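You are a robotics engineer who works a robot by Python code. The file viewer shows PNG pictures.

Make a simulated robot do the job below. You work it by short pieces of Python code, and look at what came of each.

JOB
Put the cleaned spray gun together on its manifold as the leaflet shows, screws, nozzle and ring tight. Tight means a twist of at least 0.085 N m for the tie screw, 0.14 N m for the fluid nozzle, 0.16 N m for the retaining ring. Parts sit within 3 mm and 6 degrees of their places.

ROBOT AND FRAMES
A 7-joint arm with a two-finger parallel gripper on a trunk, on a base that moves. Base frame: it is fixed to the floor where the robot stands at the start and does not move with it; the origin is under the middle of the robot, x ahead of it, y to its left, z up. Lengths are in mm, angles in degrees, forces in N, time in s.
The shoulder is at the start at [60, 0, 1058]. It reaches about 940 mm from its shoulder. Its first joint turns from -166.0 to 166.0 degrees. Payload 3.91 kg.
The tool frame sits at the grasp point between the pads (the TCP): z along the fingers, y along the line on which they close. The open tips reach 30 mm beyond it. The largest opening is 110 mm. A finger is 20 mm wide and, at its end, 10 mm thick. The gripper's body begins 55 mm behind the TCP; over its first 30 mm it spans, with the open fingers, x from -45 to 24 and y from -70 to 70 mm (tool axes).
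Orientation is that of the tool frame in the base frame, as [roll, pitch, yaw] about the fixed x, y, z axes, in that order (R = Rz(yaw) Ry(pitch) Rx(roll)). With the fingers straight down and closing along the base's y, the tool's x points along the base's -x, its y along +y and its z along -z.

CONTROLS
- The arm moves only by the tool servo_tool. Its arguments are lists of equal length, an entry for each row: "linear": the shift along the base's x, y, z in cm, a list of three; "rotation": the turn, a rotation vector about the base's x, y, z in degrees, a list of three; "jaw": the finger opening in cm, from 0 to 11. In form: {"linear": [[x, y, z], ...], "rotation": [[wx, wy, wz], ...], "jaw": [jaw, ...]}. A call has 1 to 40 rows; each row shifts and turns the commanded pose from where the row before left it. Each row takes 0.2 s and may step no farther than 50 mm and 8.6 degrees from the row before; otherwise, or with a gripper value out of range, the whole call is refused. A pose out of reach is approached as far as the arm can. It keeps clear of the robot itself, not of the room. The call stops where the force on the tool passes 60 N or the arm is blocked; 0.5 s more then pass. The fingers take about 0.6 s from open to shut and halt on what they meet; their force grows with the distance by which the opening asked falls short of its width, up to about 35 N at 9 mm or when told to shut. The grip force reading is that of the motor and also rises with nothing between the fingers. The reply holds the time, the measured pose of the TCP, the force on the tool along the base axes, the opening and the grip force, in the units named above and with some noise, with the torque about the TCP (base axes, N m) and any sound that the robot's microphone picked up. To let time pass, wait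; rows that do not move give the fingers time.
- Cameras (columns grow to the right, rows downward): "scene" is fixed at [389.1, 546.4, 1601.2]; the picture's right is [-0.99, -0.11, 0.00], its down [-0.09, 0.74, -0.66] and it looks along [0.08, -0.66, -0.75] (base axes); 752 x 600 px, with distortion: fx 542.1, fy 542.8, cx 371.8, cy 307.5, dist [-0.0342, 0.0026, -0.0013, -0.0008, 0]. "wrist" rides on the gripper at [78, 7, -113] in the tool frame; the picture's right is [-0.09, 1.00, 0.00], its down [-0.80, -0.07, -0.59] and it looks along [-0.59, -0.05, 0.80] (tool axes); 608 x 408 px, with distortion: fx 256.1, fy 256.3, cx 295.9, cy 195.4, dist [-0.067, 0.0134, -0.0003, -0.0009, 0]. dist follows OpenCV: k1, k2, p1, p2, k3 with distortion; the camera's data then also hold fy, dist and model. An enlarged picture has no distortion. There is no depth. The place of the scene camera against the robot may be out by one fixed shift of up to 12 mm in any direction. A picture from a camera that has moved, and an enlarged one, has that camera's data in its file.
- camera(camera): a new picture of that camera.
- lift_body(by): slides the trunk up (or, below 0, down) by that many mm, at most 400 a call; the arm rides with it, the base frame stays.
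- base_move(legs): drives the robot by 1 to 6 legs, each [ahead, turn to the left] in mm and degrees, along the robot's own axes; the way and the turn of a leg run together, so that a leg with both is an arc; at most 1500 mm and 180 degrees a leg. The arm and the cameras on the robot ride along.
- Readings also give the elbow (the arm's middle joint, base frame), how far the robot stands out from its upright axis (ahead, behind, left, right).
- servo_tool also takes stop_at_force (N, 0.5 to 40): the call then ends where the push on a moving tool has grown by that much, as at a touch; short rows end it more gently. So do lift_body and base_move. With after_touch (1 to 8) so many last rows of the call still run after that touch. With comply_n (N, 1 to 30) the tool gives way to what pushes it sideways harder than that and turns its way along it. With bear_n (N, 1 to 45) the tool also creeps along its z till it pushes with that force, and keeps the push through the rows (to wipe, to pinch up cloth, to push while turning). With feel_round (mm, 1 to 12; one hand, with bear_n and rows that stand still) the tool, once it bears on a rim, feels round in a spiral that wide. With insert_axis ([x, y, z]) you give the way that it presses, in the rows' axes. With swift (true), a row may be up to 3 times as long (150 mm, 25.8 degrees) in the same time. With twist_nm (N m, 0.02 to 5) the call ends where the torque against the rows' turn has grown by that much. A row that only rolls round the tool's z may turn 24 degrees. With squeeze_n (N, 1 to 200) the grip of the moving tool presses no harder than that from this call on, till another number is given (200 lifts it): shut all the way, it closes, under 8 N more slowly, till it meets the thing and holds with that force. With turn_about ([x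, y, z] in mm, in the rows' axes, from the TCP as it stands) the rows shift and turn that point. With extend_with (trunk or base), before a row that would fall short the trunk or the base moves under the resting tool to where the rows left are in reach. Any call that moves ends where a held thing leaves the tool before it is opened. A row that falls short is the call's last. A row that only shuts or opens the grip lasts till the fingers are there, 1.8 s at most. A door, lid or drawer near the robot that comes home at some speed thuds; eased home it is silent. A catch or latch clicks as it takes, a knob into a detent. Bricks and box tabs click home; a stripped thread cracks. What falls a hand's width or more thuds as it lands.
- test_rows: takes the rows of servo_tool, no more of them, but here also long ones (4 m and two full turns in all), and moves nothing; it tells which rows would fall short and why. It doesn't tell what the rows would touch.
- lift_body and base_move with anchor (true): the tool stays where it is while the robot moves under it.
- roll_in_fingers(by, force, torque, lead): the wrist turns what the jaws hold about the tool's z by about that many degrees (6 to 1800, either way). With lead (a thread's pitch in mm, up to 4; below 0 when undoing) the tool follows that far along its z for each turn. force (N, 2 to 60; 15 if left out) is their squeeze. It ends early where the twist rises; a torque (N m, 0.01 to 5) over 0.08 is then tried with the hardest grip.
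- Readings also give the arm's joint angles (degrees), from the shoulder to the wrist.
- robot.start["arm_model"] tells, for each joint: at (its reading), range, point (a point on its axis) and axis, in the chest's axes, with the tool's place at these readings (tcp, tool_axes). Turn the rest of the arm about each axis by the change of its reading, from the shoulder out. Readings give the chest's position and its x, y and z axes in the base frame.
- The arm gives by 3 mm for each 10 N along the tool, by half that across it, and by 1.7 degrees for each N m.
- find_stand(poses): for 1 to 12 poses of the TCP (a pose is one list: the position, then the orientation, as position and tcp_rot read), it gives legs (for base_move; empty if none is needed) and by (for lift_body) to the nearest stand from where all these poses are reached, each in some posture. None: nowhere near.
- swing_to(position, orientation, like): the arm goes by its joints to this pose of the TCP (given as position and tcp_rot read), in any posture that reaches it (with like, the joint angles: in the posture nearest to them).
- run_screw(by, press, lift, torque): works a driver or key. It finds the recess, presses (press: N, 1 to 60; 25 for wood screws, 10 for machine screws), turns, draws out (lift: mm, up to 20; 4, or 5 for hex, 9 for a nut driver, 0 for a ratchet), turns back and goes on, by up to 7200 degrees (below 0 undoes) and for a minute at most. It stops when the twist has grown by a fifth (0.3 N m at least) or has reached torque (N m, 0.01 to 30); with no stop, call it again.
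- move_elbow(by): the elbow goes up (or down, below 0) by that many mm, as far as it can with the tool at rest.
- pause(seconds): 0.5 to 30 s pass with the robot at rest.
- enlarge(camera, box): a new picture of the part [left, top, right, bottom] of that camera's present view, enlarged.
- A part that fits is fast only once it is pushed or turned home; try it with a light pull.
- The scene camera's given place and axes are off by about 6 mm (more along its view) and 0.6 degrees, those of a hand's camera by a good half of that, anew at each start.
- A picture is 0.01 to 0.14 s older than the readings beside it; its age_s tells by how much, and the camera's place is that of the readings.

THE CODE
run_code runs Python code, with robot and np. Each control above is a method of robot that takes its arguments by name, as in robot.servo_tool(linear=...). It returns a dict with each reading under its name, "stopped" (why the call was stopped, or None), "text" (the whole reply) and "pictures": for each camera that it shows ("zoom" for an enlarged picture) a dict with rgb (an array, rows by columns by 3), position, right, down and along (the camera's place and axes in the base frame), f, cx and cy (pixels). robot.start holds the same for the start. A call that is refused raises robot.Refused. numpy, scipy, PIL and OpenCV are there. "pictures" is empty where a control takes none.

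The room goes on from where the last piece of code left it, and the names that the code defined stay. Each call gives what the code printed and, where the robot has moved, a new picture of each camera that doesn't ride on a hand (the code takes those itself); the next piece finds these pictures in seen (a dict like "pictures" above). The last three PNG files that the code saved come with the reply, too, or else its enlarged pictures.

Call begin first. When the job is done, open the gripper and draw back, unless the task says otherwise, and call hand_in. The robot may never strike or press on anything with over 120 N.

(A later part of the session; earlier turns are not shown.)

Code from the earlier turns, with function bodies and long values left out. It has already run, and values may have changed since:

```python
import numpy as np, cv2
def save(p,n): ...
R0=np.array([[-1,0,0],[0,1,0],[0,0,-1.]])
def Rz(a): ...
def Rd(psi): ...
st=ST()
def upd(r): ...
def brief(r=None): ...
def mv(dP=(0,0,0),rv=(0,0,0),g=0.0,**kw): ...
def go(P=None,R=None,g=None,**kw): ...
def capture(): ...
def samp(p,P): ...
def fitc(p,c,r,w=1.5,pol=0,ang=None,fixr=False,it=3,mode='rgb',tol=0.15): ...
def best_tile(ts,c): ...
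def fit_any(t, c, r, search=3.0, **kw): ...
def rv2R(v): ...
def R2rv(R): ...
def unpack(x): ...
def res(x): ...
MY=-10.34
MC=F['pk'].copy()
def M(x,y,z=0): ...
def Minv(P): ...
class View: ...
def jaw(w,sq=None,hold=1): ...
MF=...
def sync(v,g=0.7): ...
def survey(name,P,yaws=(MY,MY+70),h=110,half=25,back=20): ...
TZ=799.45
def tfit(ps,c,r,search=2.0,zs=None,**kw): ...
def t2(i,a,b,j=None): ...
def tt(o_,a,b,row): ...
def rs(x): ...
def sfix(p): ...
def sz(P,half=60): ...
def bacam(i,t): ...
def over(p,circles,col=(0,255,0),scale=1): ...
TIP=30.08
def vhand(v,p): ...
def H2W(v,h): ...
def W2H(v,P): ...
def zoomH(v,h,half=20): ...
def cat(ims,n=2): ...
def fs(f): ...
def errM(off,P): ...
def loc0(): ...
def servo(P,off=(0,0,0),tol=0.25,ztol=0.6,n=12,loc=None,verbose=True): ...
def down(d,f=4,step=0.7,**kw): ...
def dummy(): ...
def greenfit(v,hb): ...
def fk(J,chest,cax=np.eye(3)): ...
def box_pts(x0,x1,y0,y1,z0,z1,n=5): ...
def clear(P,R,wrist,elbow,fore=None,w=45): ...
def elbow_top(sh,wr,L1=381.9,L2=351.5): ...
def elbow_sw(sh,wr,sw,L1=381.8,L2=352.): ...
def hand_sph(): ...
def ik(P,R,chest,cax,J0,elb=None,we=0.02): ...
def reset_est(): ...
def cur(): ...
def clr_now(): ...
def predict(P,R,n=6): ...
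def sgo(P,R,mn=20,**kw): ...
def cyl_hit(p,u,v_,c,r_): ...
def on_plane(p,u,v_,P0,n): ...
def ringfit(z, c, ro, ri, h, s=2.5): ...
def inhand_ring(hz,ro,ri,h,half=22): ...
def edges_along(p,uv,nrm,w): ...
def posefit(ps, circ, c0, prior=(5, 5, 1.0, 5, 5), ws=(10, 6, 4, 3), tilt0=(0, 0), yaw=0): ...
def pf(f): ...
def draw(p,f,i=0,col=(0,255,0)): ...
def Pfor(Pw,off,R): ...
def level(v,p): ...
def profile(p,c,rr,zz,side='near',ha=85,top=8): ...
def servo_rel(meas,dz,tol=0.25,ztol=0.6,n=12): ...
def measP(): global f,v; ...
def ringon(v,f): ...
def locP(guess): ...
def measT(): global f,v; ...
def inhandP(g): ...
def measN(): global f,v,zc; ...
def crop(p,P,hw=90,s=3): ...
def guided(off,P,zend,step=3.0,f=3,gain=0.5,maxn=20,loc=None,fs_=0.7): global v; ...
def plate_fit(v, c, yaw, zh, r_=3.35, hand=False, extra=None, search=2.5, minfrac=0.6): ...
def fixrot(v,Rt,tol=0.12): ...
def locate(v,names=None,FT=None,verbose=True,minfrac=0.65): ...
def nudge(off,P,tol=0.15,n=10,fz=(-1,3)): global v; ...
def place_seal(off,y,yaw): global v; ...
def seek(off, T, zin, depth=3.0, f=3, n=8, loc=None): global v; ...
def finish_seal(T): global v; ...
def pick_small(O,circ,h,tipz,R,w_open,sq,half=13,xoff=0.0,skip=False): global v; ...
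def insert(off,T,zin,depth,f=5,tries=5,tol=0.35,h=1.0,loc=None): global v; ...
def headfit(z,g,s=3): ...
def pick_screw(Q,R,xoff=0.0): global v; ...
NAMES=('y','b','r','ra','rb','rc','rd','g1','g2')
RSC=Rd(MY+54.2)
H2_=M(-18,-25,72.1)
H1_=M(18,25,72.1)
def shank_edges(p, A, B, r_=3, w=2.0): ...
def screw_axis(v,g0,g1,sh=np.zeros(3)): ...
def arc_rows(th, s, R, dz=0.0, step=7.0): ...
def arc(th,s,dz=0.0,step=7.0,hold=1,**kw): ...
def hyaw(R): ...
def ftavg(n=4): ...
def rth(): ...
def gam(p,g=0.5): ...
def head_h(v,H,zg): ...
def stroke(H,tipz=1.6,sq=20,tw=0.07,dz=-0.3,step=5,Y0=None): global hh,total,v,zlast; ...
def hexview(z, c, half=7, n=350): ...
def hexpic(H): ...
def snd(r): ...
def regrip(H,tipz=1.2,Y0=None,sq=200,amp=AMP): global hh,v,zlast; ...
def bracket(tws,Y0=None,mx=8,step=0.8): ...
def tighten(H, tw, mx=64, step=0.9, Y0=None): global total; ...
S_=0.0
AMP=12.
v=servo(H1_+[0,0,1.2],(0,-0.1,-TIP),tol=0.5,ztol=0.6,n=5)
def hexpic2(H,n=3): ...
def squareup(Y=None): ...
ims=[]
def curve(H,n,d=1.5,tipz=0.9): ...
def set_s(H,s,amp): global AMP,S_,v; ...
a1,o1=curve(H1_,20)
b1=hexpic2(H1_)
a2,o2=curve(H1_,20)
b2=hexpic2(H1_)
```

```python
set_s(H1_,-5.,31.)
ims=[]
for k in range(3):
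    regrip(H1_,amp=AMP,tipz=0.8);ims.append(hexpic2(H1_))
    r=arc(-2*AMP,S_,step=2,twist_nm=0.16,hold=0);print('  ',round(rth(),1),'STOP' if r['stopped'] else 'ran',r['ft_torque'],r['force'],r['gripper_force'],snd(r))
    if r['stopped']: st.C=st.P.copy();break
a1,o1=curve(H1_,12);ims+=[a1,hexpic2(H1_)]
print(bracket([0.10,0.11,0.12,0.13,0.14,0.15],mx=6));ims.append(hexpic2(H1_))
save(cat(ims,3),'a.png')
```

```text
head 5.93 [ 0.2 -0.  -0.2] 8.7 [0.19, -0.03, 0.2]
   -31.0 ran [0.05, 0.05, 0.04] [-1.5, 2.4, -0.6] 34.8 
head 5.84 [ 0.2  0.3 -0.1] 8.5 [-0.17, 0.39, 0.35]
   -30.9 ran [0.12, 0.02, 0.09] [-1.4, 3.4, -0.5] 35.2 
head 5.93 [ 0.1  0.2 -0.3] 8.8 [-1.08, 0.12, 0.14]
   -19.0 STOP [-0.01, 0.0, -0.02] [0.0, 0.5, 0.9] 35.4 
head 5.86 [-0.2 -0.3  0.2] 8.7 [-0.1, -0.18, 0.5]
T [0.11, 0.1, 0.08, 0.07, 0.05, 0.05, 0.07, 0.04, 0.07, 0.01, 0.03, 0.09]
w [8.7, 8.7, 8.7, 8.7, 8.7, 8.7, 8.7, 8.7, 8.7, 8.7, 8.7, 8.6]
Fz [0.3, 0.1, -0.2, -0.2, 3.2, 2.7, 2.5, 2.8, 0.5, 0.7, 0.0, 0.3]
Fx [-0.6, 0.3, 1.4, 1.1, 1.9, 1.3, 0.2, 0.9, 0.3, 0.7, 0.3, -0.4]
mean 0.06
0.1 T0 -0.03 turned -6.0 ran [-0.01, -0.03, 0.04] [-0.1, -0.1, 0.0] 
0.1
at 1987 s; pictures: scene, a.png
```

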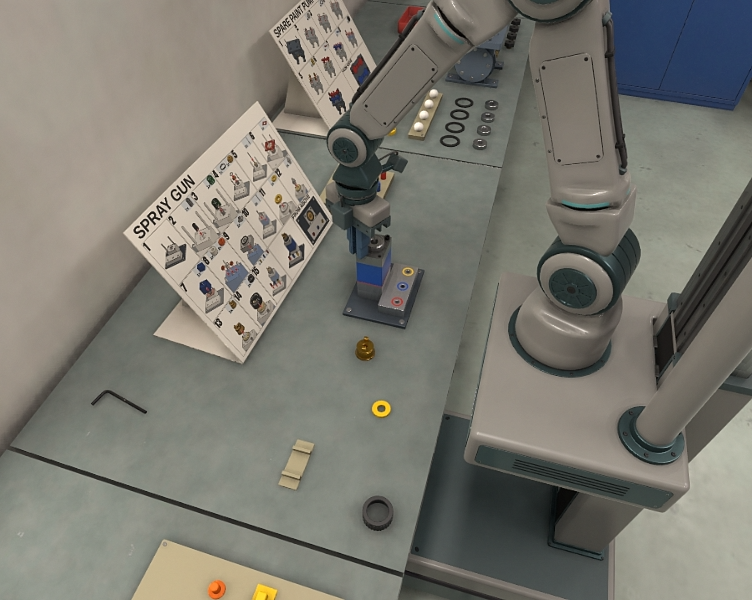

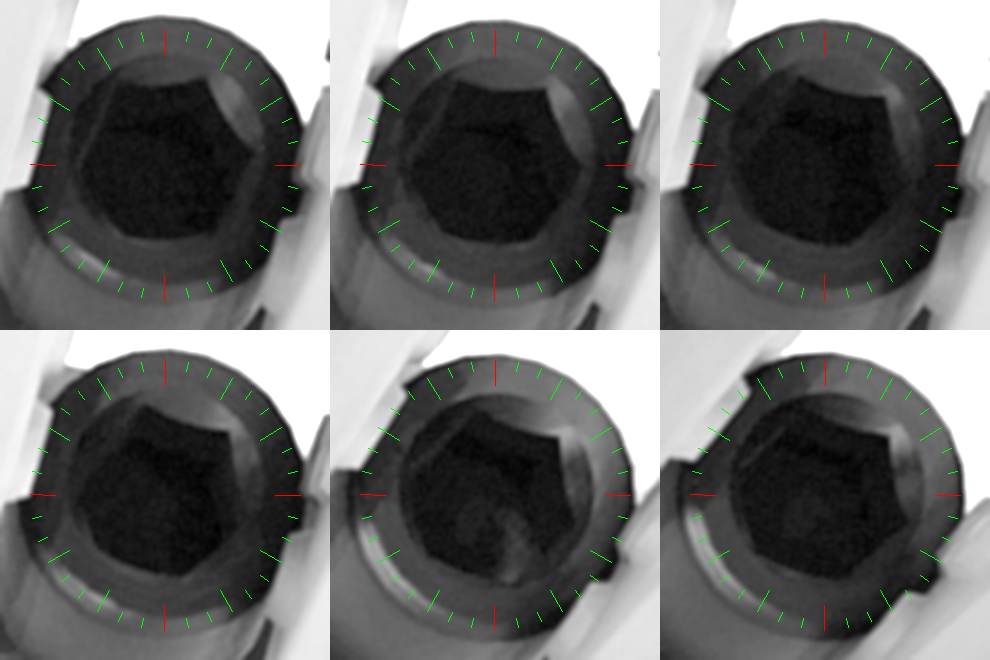

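```python
jaw(15,sq=200,hold=2)
if abs(rth())>0.5: arc(-rth(),S_,step=8,hold=1)
mv((0,0,20),step=8,hold=1);mv((0,0,30),hold=1)
S_=5.0;AMP=31.
go(Pfor(H2_+[0,0,50],(S_,-0.1,-TIP),RSC),RSC)
go(Pfor(H2_+[0,0,17],(S_,-0.1,-TIP),RSC),RSC,step=10)
v=servo(H2_+[0,0,16],(S_,-0.1,-TIP),tol=0.5,ztol=1.0,n=5);print(fixrot(v,RSC))
r=mv((0,0,-13.5),step=2,stop_at_force=3,hold=2);print(r['stopped'])
if not r['stopped']:
    a1,o1=curve(H2_,20);b1=hexpic2(H2_)
    a2,o2=curve(H2_,20);b2=hexpic2(H2_)
    save(cat([a1,b1,a2,b2],4),'a.png')
```

```text
servo [[1.1, 0.43, -0.84], [1.16, 0.29, -0.83], [0.03, 0.07, -0.78]] n 5
[ 0.21  0.14 -0.02]
None
head 5.17 [ 0.8 -0.1  0.3] 8.3 [-1.41, 0.51, 0.12]
T [0.03, 0.06, 0.05, 0.08, 0.1, 0.08, 0.12, 0.09, 0.1, 0.13, 0.12, 0.15, 0.06, 0.09, 0.15, 0.11, 0.1, 0.11, 0.13, 0.09]
w [8.3, 8.3, 8.3, 8.4, 8.8, 8.9, 8.9, 8.9, 8.9, 8.9, 8.7, 8.7, 8.7, 8.7, 8.7, 8.7, 8.7, 8.7, 8.7, 9.0]
Fz [1.2, 1.5, -4.8, -3.3, -2.6, -2.5, -2.8, -3.0, -2.5, -2.4, -4.7, -2.2, -1.8, -4.9, -4.5, -2.9, -2.5, -2.8, -2.9, -1.7]
Fx [-1.4, -2.1, -2.2, -2.0, -1.6, -1.9, -0.8, -2.9, -4.2, -3.5, -2.6, -1.9, -4.0, -1.0, -1.8, -1.2, -2.2, -3.0, -5.0, -2.3]
mean 0.1
head 5.88 [-0.3  0.3  0.1] 8.1 [-0.66, 0.16, 0.27]
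T [0.07, 0.02, 0.08, 0.1, 0.09, 0.1, 0.12, 0.1, 0.08, 0.11, 0.08, 0.13, 0.1, 0.07, 0.13, 0.12, 0.07, 0.1, 0.1, 0.05]
w [8.1, 8.1, 8.1, 8.1, 8.1, 8.1, 8.1, 8.1, 8.1, 8.1, 8.1, 8.1, 8.2, 8.6, 8.7, 8.7, 8.7, 8.7, 8.7, 8.7]
Fz [-0.5, 0.2, -0.3, 0.0, -0.6, -0.8, 0.1, 0.2, -0.1, 0.3, 0.5, 0.2, -0.4, -0.3, 0.4, 1.1, -0.5, 0.7, 1.0, -0.3]
Fx [2.4, -0.2, -2.0, 0.4, -0.9, -0.7, -1.7, -1.0, -1.2, -2.1, -2.2, -0.8, -1.8, -1.2, -3.6, -4.0, -3.9, -2.6, -2.4, 0.2]
mean 0.091
at 2029 s; pictures: scene, a.png
```

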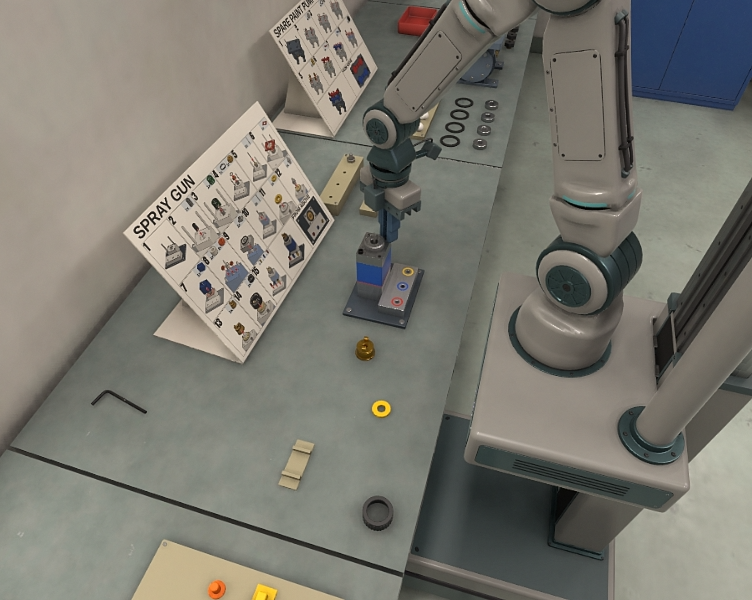

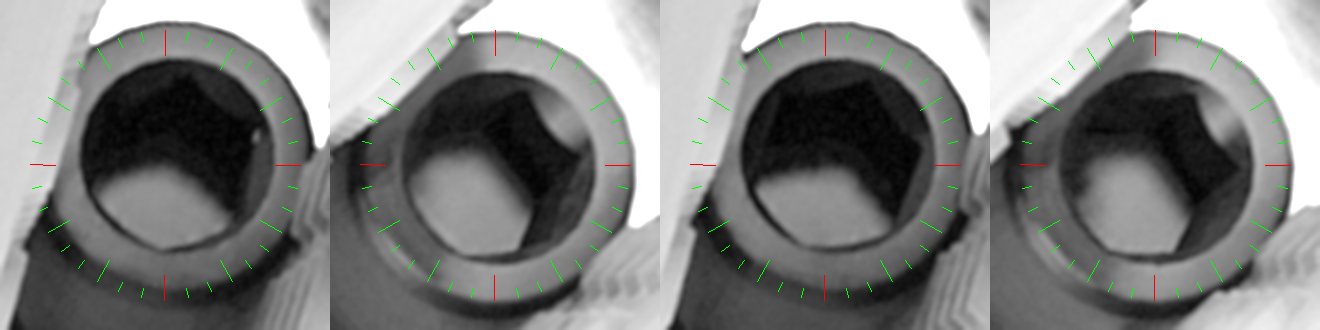

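```python
ims=[]
for k in range(3):
    regrip(H2_,amp=AMP,tipz=0.9);ims.append(hexpic2(H2_))
    r=arc(-2*AMP,S_,step=2,twist_nm=0.18,hold=0);print('  ',round(rth(),1),'STOP' if r['stopped'] else 'ran',r['ft_torque'],r['force'],r['gripper_force'],snd(r))
    if r['stopped']: st.C=st.P.copy();break
a1,o1=curve(H2_,14);ims+=[a1,hexpic2(H2_)]
jaw(15,sq=200,hold=2)
mv((0,0,20),step=8,hold=1);mv((0,0,50),hold=1)
go(M(0,0,215)+Rd(MY)@R0.T@np.array([10,0,0]),Rd(MY))
v=locate(View(),names=[k for k in NAMES if k not in('g1','g2')]);print(fixrot(v,Rd(MY)))
v=locate(View(),names=[k for k in NAMES if k not in('g1','g2')])
x=plate_fit(v,M(0,0,72.1),MY,72.1+MC[2],extra=7.6);print(Minv(x[:3]))
save(cat(ims,3),'b.png');save(cat([v.zoom(M(0,0,75),35),sz(M(0,0,70),40)]),'a.png')
```

```text
head 5.85 [-0.1  0.3 -0.3] 8.5 [-0.55, 0.39, 0.31]
   -31.1 ran [0.03, 0.06, 0.04] [-3.0, 0.7, 3.6] 34.7 
head 5.94 [-0.2 -0.1  0. ] 8.6 [-0.32, 1.82, 0.03]
   -31.2 ran [0.01, 0.02, 0.09] [-0.4, 0.5, -0.2] 35.0 
head 5.79 [0.2 0.  0.1] 8.8 [-0.03, -0.16, 0.14]
   -30.8 ran [0.0, 0.06, 0.14] [-2.6, 0.3, 0.3] 35.3 
head 5.81 [ 0.3 -0.3  0.5] 8.7 [1.34, -0.63, 0.4]
T [0.09, 0.09, 0.14, 0.1, 0.11, 0.12, 0.01, 0.08, 0.01, 0.05, 0.06, 0.05, 0.05, 0.04]
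w [9.0, 9.0, 9.0, 9.0, 9.0, 9.0, 9.0, 9.0, 9.0, 8.9, 8.9, 8.9, 8.9, 8.9]
Fz [1.1, 1.0, 0.4, 1.1, 0.1, 0.2, 0.5, -2.4, -3.7, -4.2, -4.0, -2.9, -0.9, -3.2]
Fx [-1.6, 0.4, -0.1, -0.2, 1.1, 1.0, 0.2, 0.5, 0.8, -0.2, -0.2, -1.8, -0.5, 0.2]
mean 0.072
loc ['y', 'b', 'r', 'ra', 'rc', 'rd'] corr [ 0.48 -0.39 -0.07 -0.06  0.03  0.06] cost 1.1 M [ 11.57  -0.16 215.84] tilt [-0.08  0.05  0.11]
[ 0.08 -0.05 -0.11]
loc ['y', 'b', 'r', 'ra', 'rc', 'rd'] corr [ 0.48 -0.4  -0.08 -0.06  0.04  0.06] cost 1.1 M [ 11.57  -0.17 215.83] tilt [-0.08  0.05  0.11]
plate [(18, -25), (-18, 25)] c [ 475.61 -190.28  921.26] yaw -11.03 tilt [0.28 0.13] cost 0.0
[ 0.03137655 -0.21553412 71.92774771]
at 2087 s; pictures: scene, b.png, a.png
```

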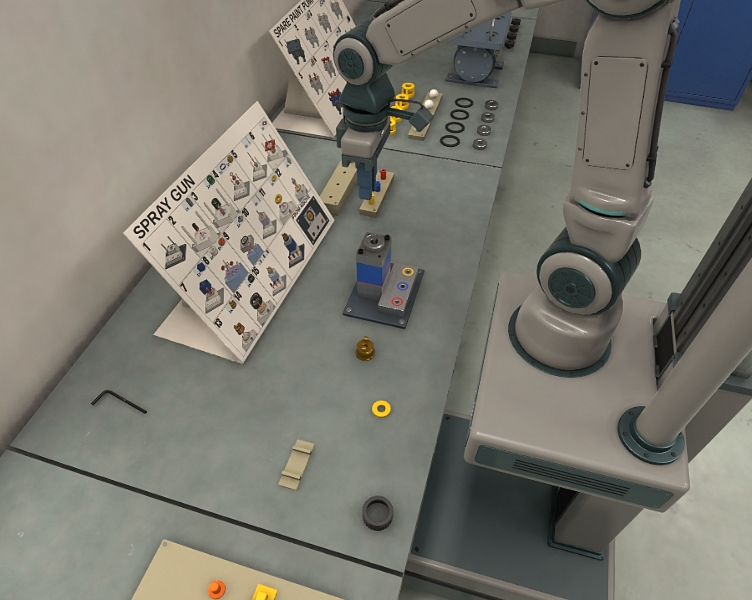

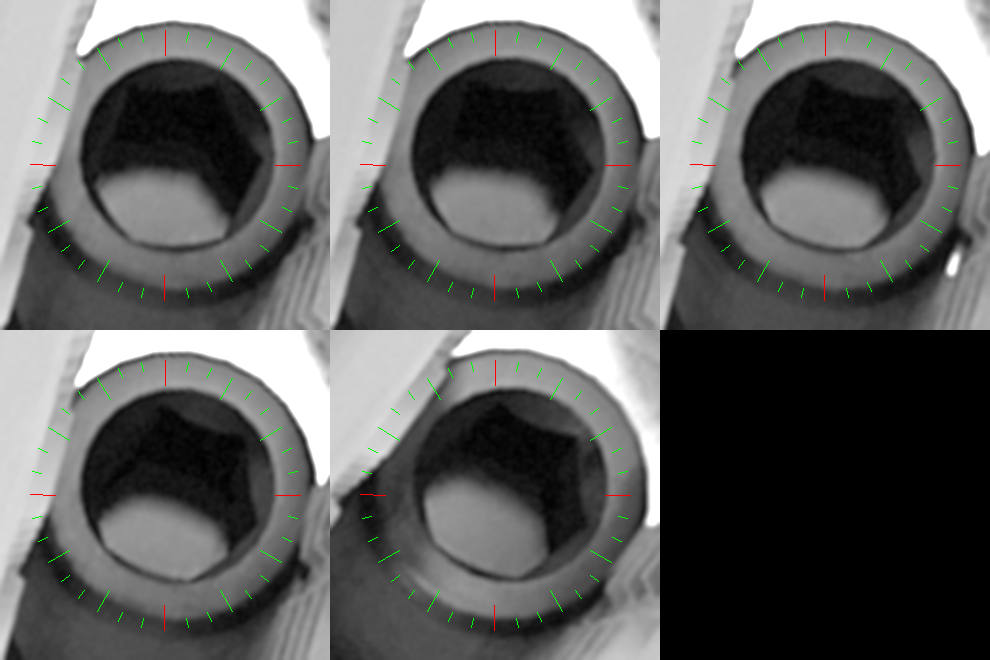

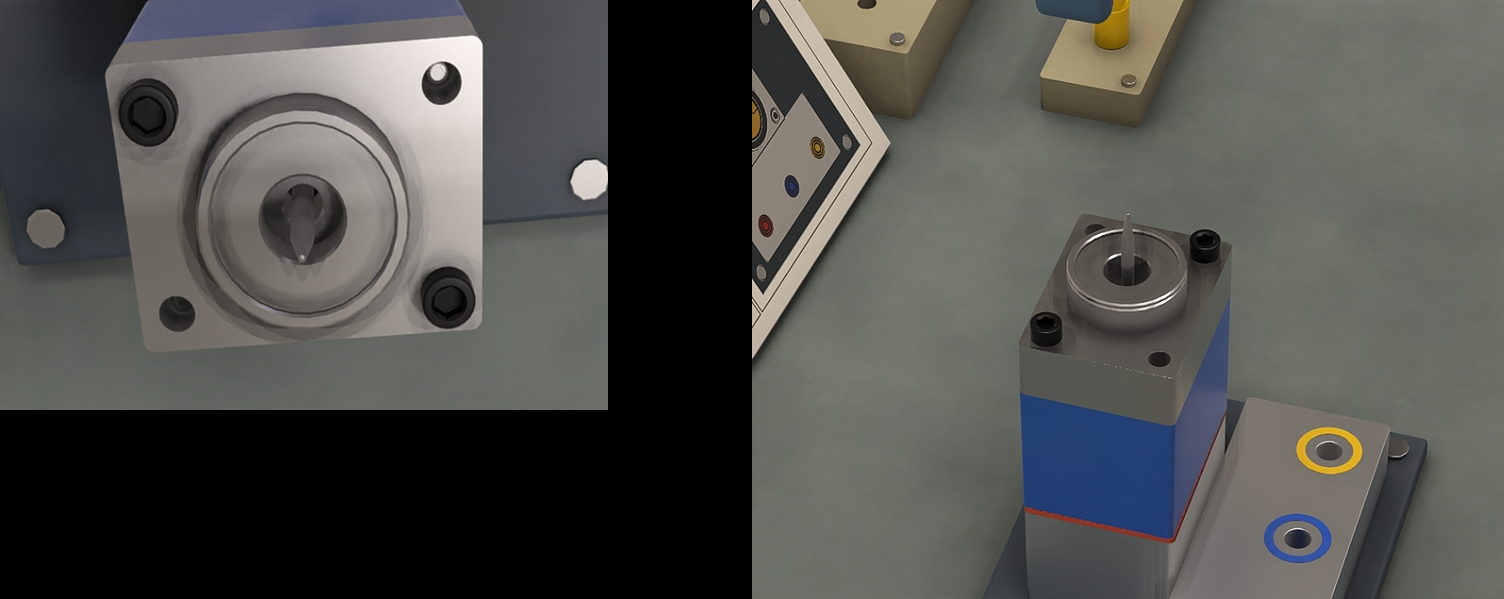

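```python
print({k:(Minv(MF[k][0]).round(2).tolist(),MF[k][1]) for k in NAMES})
for k,h in (('g1',None),('g2',None)):
    m=Minv(MF[k][0]);q=Rz(-0.69)@np.r_[m[:2],0]+[0.03,-0.15,0];MF[k]=(M(q[0],q[1],72.0),MF[k][1])
v=locate(View())
for nm,P in (('washer',(435.06,81.2,829.8)),('cap',(474.5,-34.5,835)),('ring',(422,258,832)),('portR',M(-57.95,42,15)),('portB',M(-57.95,0,15)),('portY',M(-57.95,-42,15))):
    print(nm,np.round(P,0),predict(np.array(P,float),Rd(MY)))
print(robot.start['arm_model'])
```

```text
{'y': ([-57.95, -42.09, -19.88], 10.95), 'b': ([-57.94, -0.05, -19.88], 10.95), 'r': ([-57.95, 41.99, -19.88], 10.95), 'ra': ([30.1, 70.1, -40.33], 4.75), 'rb': ([-75.03, 70.07, -40.33], 4.75), 'rc': ([-75.02, -70.11, -40.3], 4.75), 'rd': ([30.15, -70.13, -40.35], 4.75), 'g1': ([-18.0, 25.0, 72.1], 3.35), 'g2': ([18.0, -25.0, 72.1], 3.35)}
loc ['y', 'b', 'r', 'ra', 'rc', 'rd', 'g1', 'g2'] corr [ 0.52 -0.32 -0.04 -0.07  0.05  0.06] cost 1.6 M [ 11.6   -0.08 215.86] tilt [-0.1   0.06  0.12]
washer [435.  81. 830.] ({'hand_leaf': 225, 'hand_wall': 439, 'arm_leaf': 286, 'arm_wall': 436, 'fing_leaf': 227, 'fing_wall': 481, 'hand_tab': 85}, array([-29.,  29.,   2., 143.,  -8.,   8.,  39.]), np.float64(0.0))
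cap [474. -34. 835.] ({'hand_leaf': 169, 'hand_wall': 429, 'arm_leaf': 235, 'arm_wall': 426, 'fing_leaf': 183, 'fing_wall': 471, 'hand_tab': 91}, array([ -6.,  29.,   3., 140.,  -7.,  11.,  15.]), np.float64(0.0))
ring [422 258 832] ({'hand_leaf': 245, 'hand_wall': 447, 'arm_leaf': 299, 'arm_wall': 444, 'fing_leaf': 241, 'fing_wall': 489, 'hand_tab': 88}, array([-50.,  34.,   9., 127., -15.,  19.,  71.]), np.float64(0.0))
portR [ 426. -138.  864.] ({'hand_leaf': 203, 'hand_wall': 434, 'arm_leaf': 268, 'arm_wall': 431, 'fing_leaf': 208, 'fing_wall': 476, 'hand_tab': 120}, array([ 15.,  22.,   3., 145.,  -5.,  13.,  -7.]), np.float64(0.0))
portB [ 419. -180.  864.] ({'hand_leaf': 201, 'hand_wall': 434, 'arm_leaf': 266, 'arm_wall': 431, 'fing_leaf': 206, 'fing_wall': 476, 'hand_tab': 120}, array([ 22.,  23.,   2., 143.,  -4.,  15., -16.]), np.float64(0.0))
portY [ 411. -221.  864.] ({'hand_leaf': 199, 'hand_wall': 434, 'arm_leaf': 263, 'arm_wall': 431, 'fing_leaf': 204, 'fing_wall': 476, 'hand_tab': 120}, array([ 29.,  24.,   2., 140.,  -3.,  16., -24.]), np.float64(0.0))
{'at': [23.26, -12.89, -31.95, 120.74, -7.2, 70.39, -52.13], 'range': [[-164.0, 164.0], [-84.0, 118.0], [-147.0, 147.0], [2.0, 147.0], [-164.0, 164.0], [-115.0, 115.0], [-172.0, 172.0]], 'point': [[60.0, 0.0, -159.9], [60.0, 0.0, 0.1], [36.7, 10.0, 111.2], [3.0, 2.7, 377.6], [71.7, -93.4, 375.4], [209.3, -270.4, 295.5], [209.3, -270.4, 225.5]], 'axis': [[0.0, 0.0, -1.0], [0.395, 0.9187, 0.0], [-0.2049, 0.0881, 0.9748], [0.8091, 0.5757, 0.118], [0.5782, -0.7437, -0.3356], [0.7895, 0.6138, -0.0001], [-0.0001, 0.0, -1.0]], 'slides': [False, False, False, False, False, False, False], 'tcp': [209.3, -270.4, 90.5], 'tool_axes': [[-1.0, 0.0, 0.0001], [0.0, 1.0, 0.0], [-0.0001, 0.0, -1.0]]}
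at 2087 s; pictures: 8401_zoom.png, 8402_zoom.png, 8403_zoom.png
```

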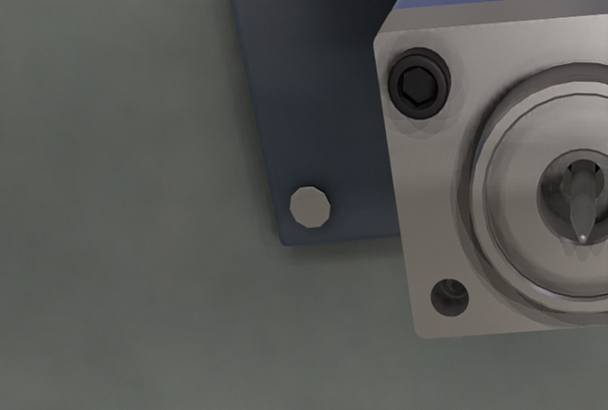

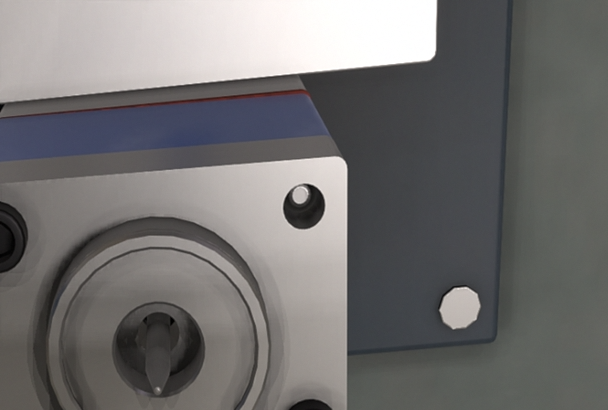

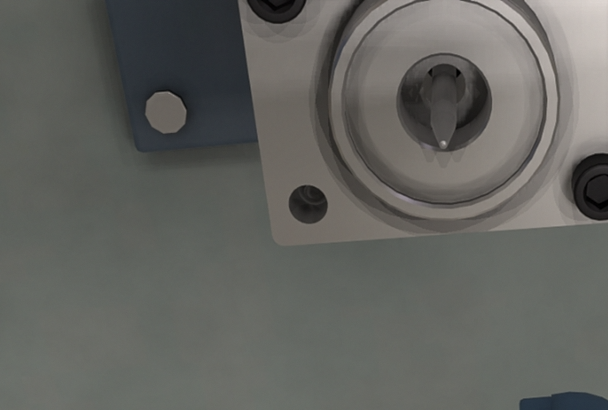

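```python
RM=Rd(MY)
r=upd(robot.base_move(legs=[[-60,0]]));reset_est();print(r['robot x, y, heading'],r['position'],r['stopped'])
WO=np.array([435.06,81.2,TZ])
sgo((WO[0]+30,WO[1]-40,1000),RM,jaw=48,squeeze_n=200)
sgo((WO[0],WO[1],TZ+TIP+40),RM)
v=View();z=v.zoom(WO,22)
f1=fit_any(z,WO+[0,0,4],15.5,3);f2=fit_any(z,WO+[0,0,4],7.15,3);print(fs(f1),fs(f2))
save(cat([over(z,[(f1['c'],f1['r']),(f2['c'],f2['r'])]),sz(WO,20)]),'a.png')
```

```text
[34.4, -5.0, -9.9] [427.9, -181.3, 1065.6] None
[462.2, 43.1, 996.9] [-1.6, 10.8, 19.4, 126.3, -5.3, 43.8, 24.6] {'hand_leaf': 276, 'hand_wall': 488, 'arm_leaf': 330, 'arm_wall': 485, 'fing_leaf': 271, 'fing_wall': 530, 'hand_tab': 252} [ 201.  -20. 1429.] 
[433.7, 80.4, 869.0] [-14.6, 26.0, 13.0, 134.4, -16.2, 21.1, 41.5] {'hand_leaf': 244, 'hand_wall': 523, 'arm_leaf': 311, 'arm_wall': 519, 'fing_leaf': 255, 'fing_wall': 565, 'hand_tab': 125} [ 293.    7. 1388.] 
c=[434.76  80.89 803.45] r=15.55 frac=1.0 sd=0.032 c=[434.77  80.88 803.45] r=7.19 frac=1.0 sd=0.021
at 2092 s; pictures: scene, a.png
```

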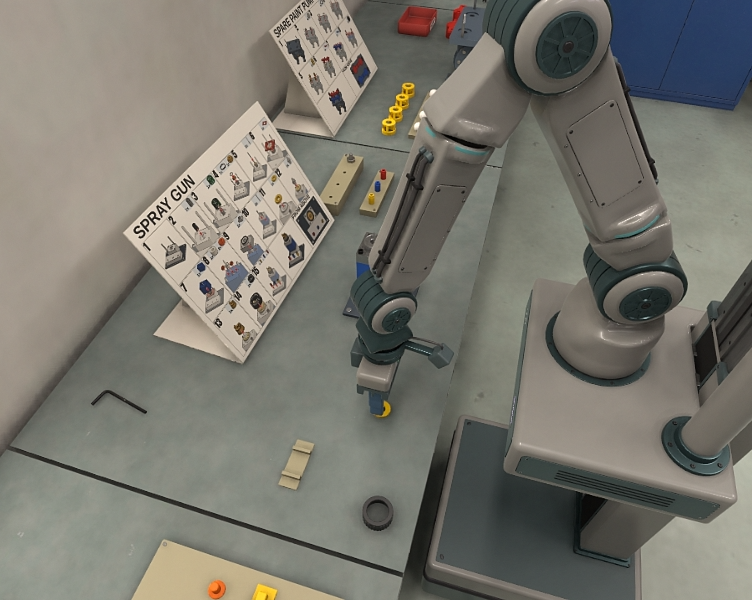

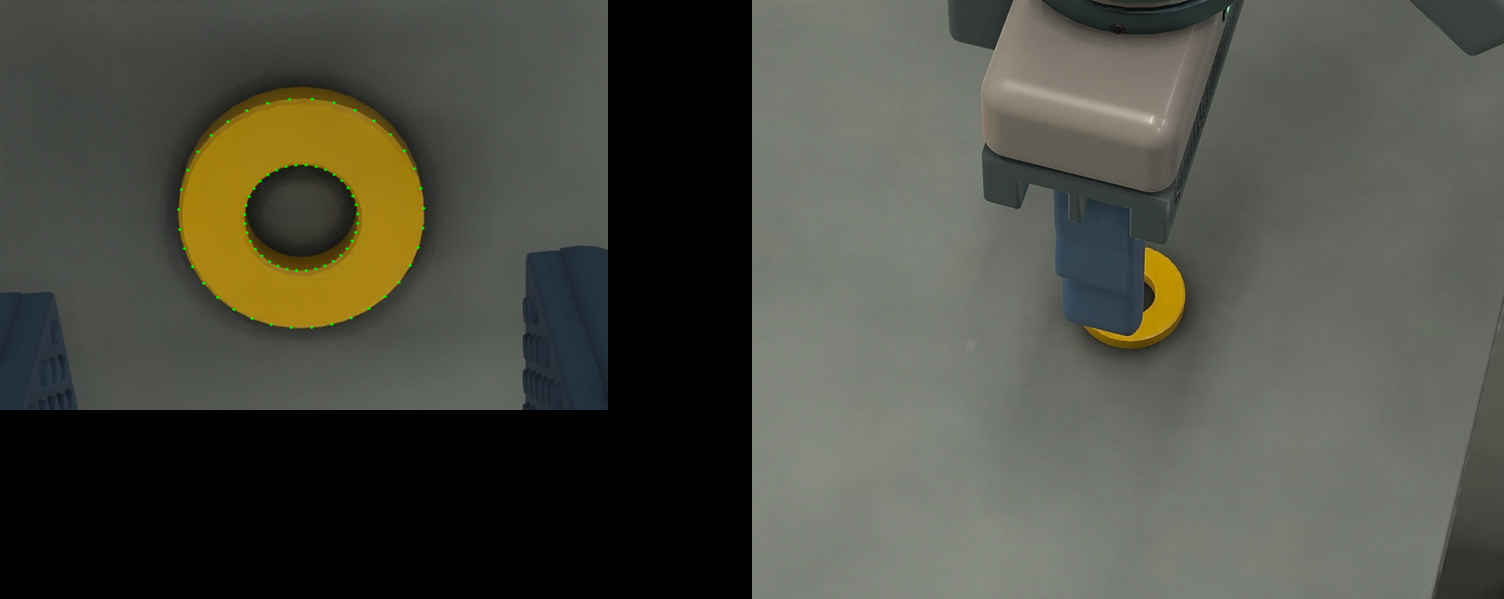

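```python
WC=[(15.55,-0.4,'far',88),(7.15,-0.4,'near',80),(15.55,-3.8,'near',60)]
WT=np.array([434.76,80.89,TZ+4])
fW=pick_small(WT,WC,4,1.1,RM,42,12,half=20)
brief()
```

```text
c=[434.68  81.05 804.23] tilt=[ 0. -0.] frac=0.97 sd=0.47
down 13 -> [434.0, 81.0, 830.6] F [1.0, -0.4, 1.2] w 41.5 STOP stopped in row 12: the force on the tool changed by as much as was ask []
open 1 c=[  0.01  -0.32 -27.65] tilt=[0. 0.] frac=0.97 sd=0.49
w 30.1 9.6
held c=[  0.11  -0.02 -27.3 ] tilt=[ 0.1 -0.4] frac=0.95 sd=0.55
t=2102.4 P=[434.2, 79.7, 851.9] rot=[-179.9, -0.1, 169.8] F=[-0.11, 0.44, 0.08] T=[0.04, 0.03, 0.0] w=30.1 g=9.3 J=[-16.5, 28.5, 11.0, 134.3, -17.0, 18.6, 42.4]  ["joints allow a turn about the tool's z of: [210.0, -260.0]"]
at 2102 s; pictures: scene, a.png
```

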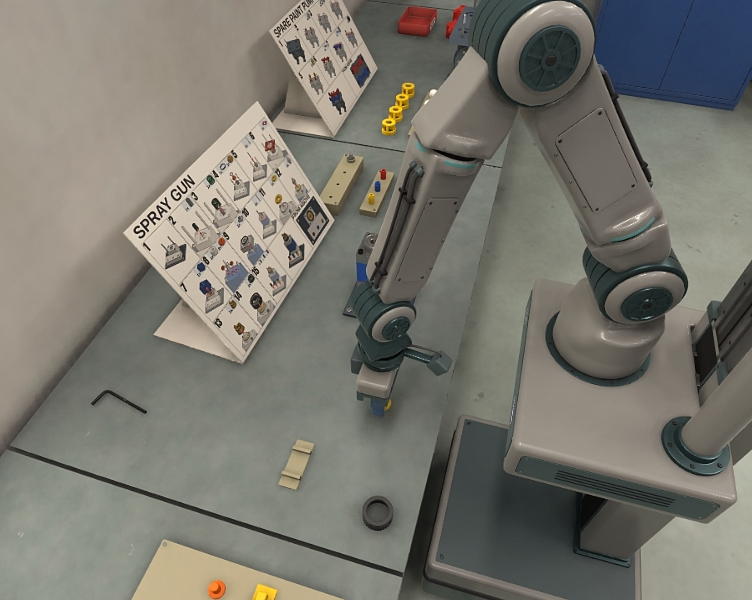

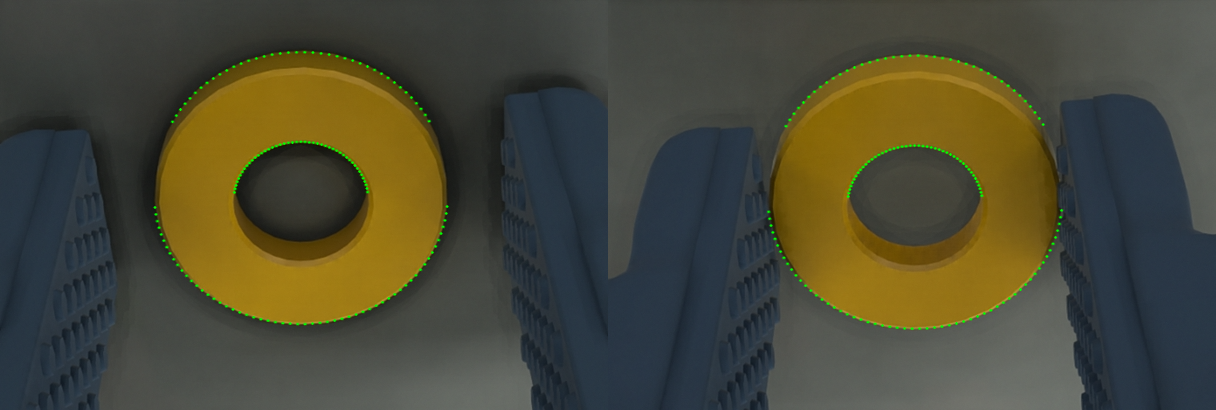

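```python
offW=fW['c']-[0,0,4]
BC=np.array([0.03,-0.17])
def B(z): return M(BC[0],BC[1],z)
sgo((450,60,1030),RM)
Pt=Pfor(B(125),offW,RM);sgo(Pt,RM)
v=locate(View());print(fixrot(v,RM));sync(v)
v=View();z2=zoomH(v,fW['c'],20);f2=posefit(z2,WC,fW['c'],prior=(5,5,3,8,8),ws=(6,4,3));print('held',pf(f2))
v=servo(B(110),offW,tol=0.6,ztol=1.2,n=4)
e,r=guided(offW,B(84.1),3,step=8,f=3,gain=0.6,fs_=1.5)
v=servo(B(85.5),offW,tol=0.2,ztol=0.6,n=12);v=locate(View())
save(cat([v.zoom(B(86),24),sz(B(86),20)]),'a.png')
```

```text
[451.4, 58.3, 1031.2] [-4.1, 6.1, 19.0, 125.1, -2.8, 49.3, 24.9] {'hand_leaf': 305, 'hand_wall': 501, 'arm_leaf': 361, 'arm_wall': 498, 'fing_leaf': 300, 'fing_wall': 543, 'hand_tab': 287} [ 171.  -13. 1437.] 
[474.5, -189.4, 1006.8] [18.2, 15.1, 4.5, 117.5, -1.7, 47.5, -12.7] {'hand_leaf': 220, 'hand_wall': 434, 'arm_leaf': 284, 'arm_wall': 430, 'fing_leaf': 216, 'fing_wall': 476, 'hand_tab': 262} [ 215.  -78. 1420.] 
loc ['y', 'b', 'r', 'ra', 'rb', 'rc', 'rd', 'g1', 'g2'] corr [ 0.48 -0.61 -0.33 -0.01  0.06  0.1 ] cost 2.0 M [ -0.54  -0.46 156.57] tilt [-0.06  0.13  0.21]
[ 0.06 -0.13 -0.21]
held c=[  0.14  -0.03 -27.39] tilt=[ 0.1 -0.1] frac=0.92 sd=0.54
servo [[0.37, 0.15, -14.82], [-0.05, 0.11, -0.69]] n 8
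  [ 0.01 -0.11 26.62] -> [-0.24, 0.04, -0.56]  
  [ 0.26 -0.75 19.  ] -> [-0.14, -0.36, 0.09]  
  [-0.48 -0.76 10.24] -> [0.1, 0.05, 0.41]  
at [ 0.48 -0.78  2.11]
servo [[-0.48, 0.78, -0.7], '..12..', [0.28, 0.73, 0.12], [0.28, 0.68, 0.14]] n 8
loc ['y', 'b', 'r', 'ra', 'rb', 'rc', 'rd', 'g1'] corr [-0.14 -0.53 -0.3  -0.04 -0.05 -0.08] cost 1.3 M [ -0.34  -0.86 116.68] tilt [-0.07 -0.18 -0.1 ]
at 2121 s; pictures: scene, a.png
```

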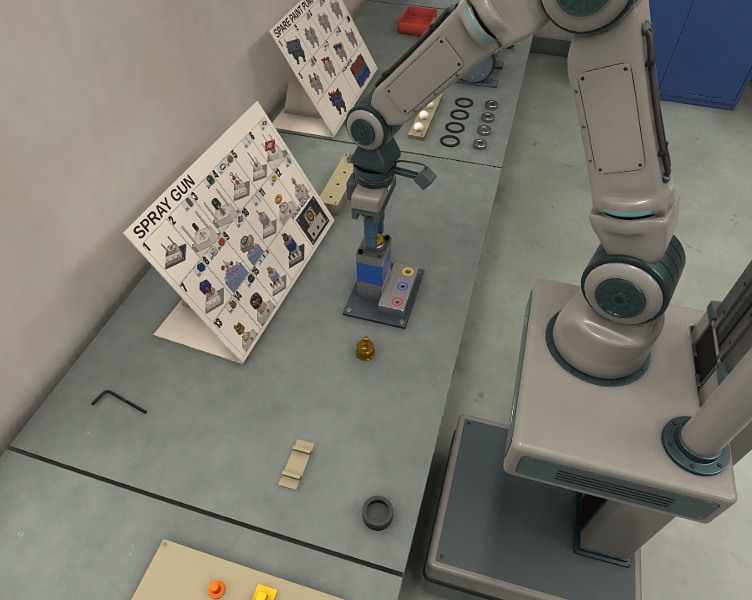

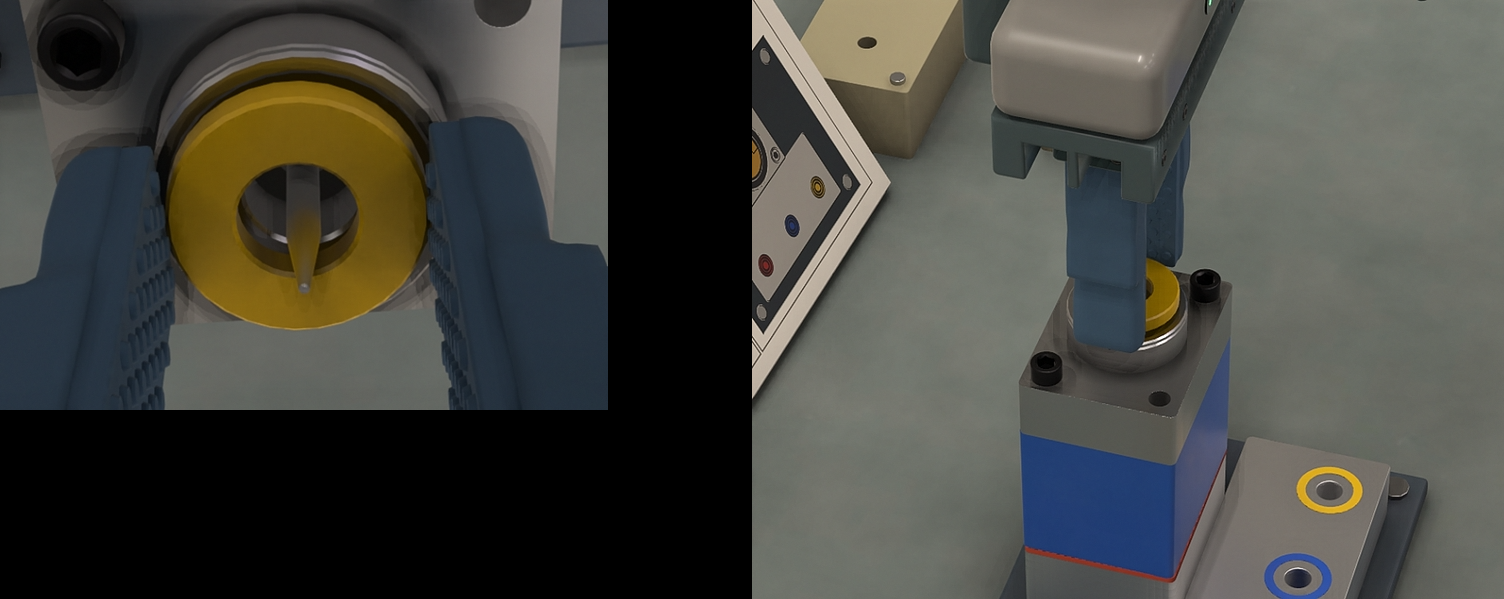

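```python
v=servo(B(85.3),offW,tol=0.25,ztol=0.7,n=12)
r=mv((0,0,-3.2),step=0.4,stop_at_force=3,hold=2);v=loc0();print((H2W(v,offW)-B(84.1)).round(2),r.get('mean force',r['force']),r['stopped'])
z2=zoomH(v,fW['c'],20);f2=posefit(z2,WC,fW['c'],prior=(5,5,3,8,8),ws=(6,4,3));print('held',pf(f2))
save(cat([v.zoom(B(86),24),sz(B(86),20)]),'a.png')
```

```text
servo [[0.29, 0.7, -0.08], '..12..', [0.03, -0.28, 0.58], [-0.08, -0.29, -0.34]] n 8
[-0.51 -0.63  0.33] [1.03, 0.32, 0.06] None
held c=[  0.34  -0.04 -27.92] tilt=[ 0.6 -1. ] frac=0.74 sd=0.5
at 2131 s; pictures: scene, a.png
```

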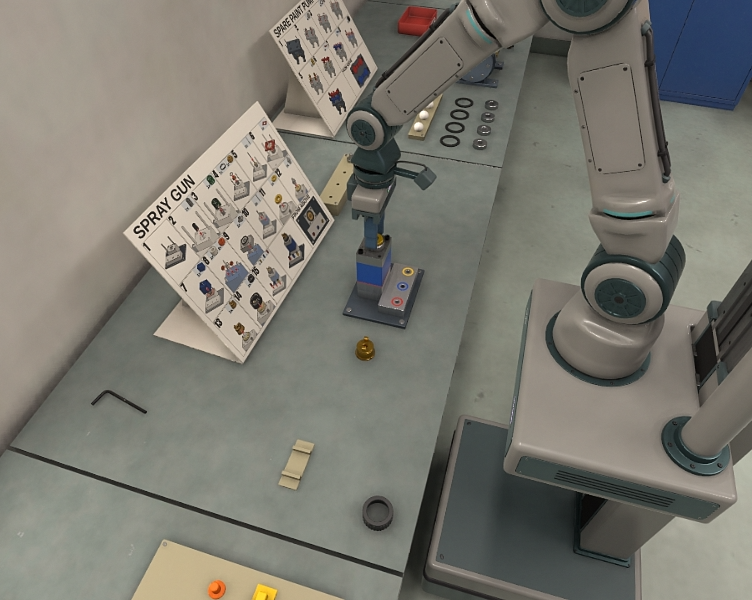

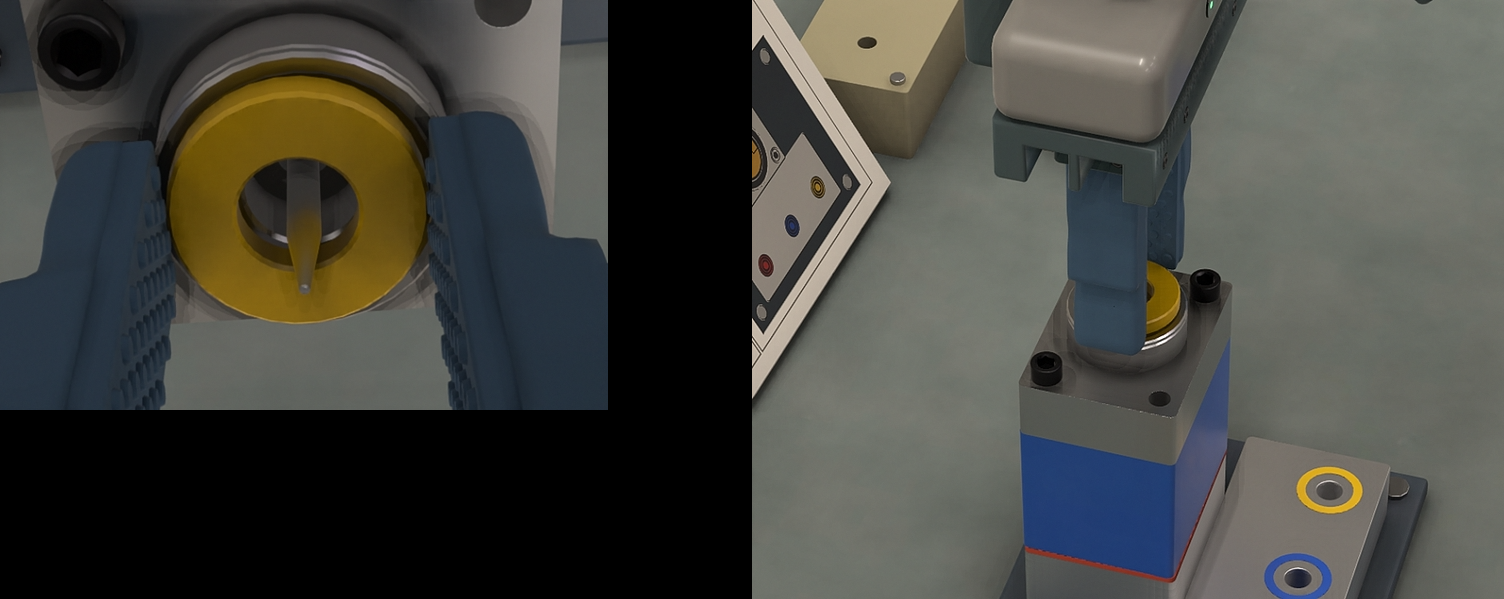

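```python
for i in range(8):
    v=loc0();e=H2W(v,offW)-B(84.1);F=upd(robot.pause(seconds=0.6))['mean force'];print(e.round(2),F)
    if e[2]<-0.9 and np.linalg.norm(e[:2])<0.45: break
    dz=-0.5 if F[2]<1.5 and e[2]>-1.0 else (0.2 if F[2]>3 else 0)
    mv((-0.6*e[0],-0.6*e[1],dz),hold=2)
z2=zoomH(v,fW['c'],20);f2=posefit(z2,WC,fW['c'],prior=(5,5,3,8,8),ws=(6,4,3));print('held',pf(f2))
save(cat([v.zoom(B(86),24),sz(B(86),20)]),'a.png')
```

```text
[-0.51 -0.63  0.34] [0.48, 0.52, -0.36]
[-0.53 -0.61 -0.84] [0.22, 0.48, 0.0]
[ 0.45 -0.47 -1.54] [-0.06, -0.16, 1.03]
[ 0.46 -0.38 -1.52] [-0.01, 0.08, 1.22]
[ 0.33  0.69 -1.46] [-0.04, -0.46, 0.34]
[-0.56  0.45 -1.45] [0.49, -0.26, 0.57]
[-0.54  0.51 -1.47] [0.12, -0.2, 0.15]
[-0.51  0.53 -1.51] [-0.19, -0.02, 3.57]
held c=[  0.18  -0.06 -27.65] tilt=[ 0.3 -1.4] frac=0.55 sd=0.36
at 2143 s; pictures: scene, a.png
```

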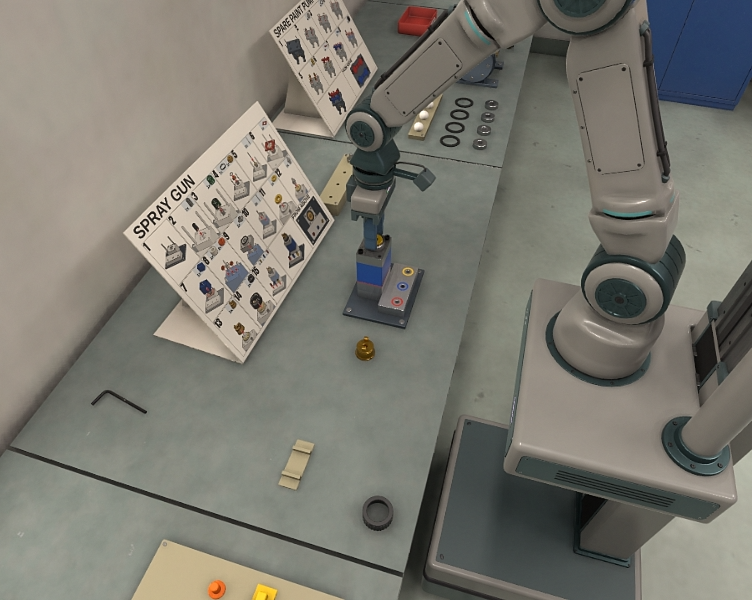

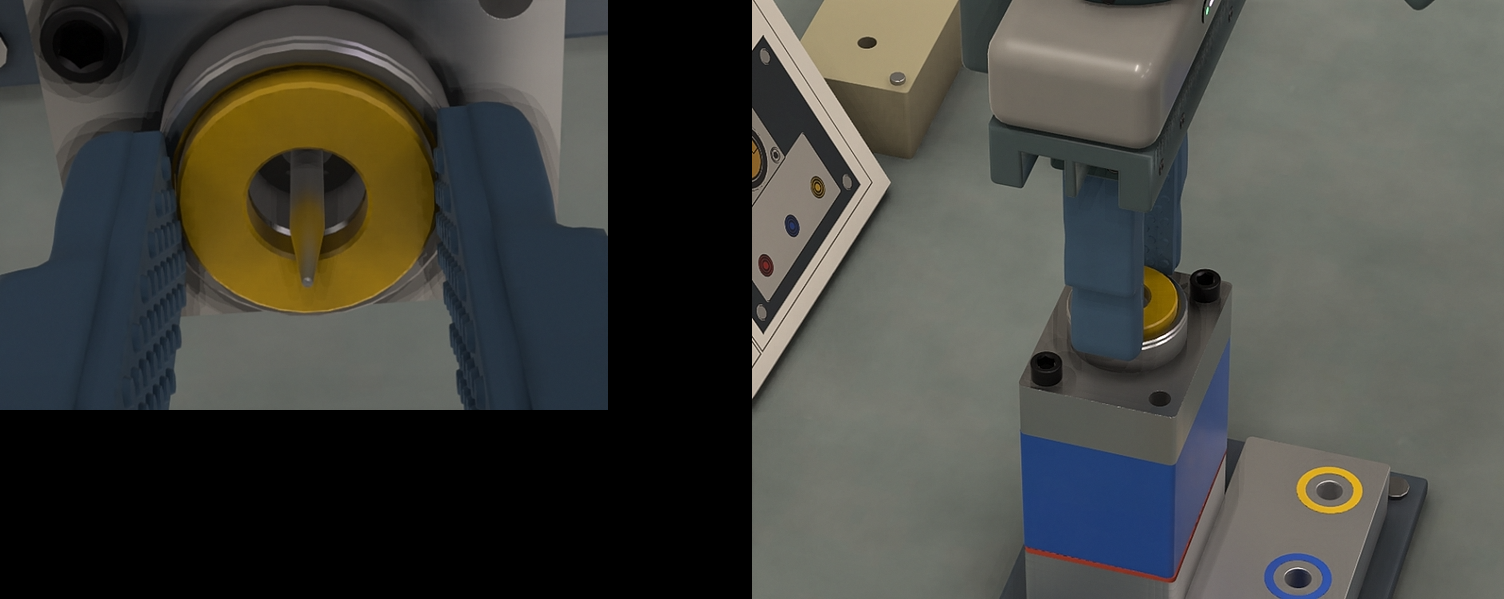

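```python
mv((0,0,0.5),hold=2)
for i in range(10):
    v=loc0();e=H2W(v,offW)-B(84.1);print(e.round(2))
    if np.linalg.norm(e[:2])<0.35 and e[2]<-0.6: break
    mv((-0.4*e[0],-0.4*e[1],-0.3 if e[2]>-0.8 else 0),hold=2)
jaw(35,sq=200,hold=2);jaw(44)
mv((0,0,12),step=3,hold=1);mv((0,0,25),hold=2)
v=locate(View());z=v.zoom(B(86),24)
f=posefit(z,WC,B(86.1),prior=(5,5,2,8,8),ws=(6,4,3));print(pf(f),Minv(f['c']))
save(cat([draw(z,f),sz(B(86),20)]),'a.png')
```

```text
[ 0.37 -0.17 -1.54]
[ 0.38 -0.18 -1.56]
[ 0.35 -0.19 -1.5 ]
[ 0.35 -0.16 -1.54]
[ 0.3  -0.17 -1.51]
loc ['y', 'b', 'r', 'ra', 'rb', 'rc', 'rd', 'g1', 'g2'] corr [ 0.69  0.02 -0.26 -0.04  0.   -0.11] cost 1.9 M [ -1.02   1.36 150.51] tilt [-0.03 -0.1  -0.11]
c=[ 476.2  -190.47  935.43] tilt=[-0.2 -0. ] frac=0.83 sd=0.31 [ 0.64465214 -0.29260016 86.10165265]
at 2151 s; pictures: scene, a.png
```

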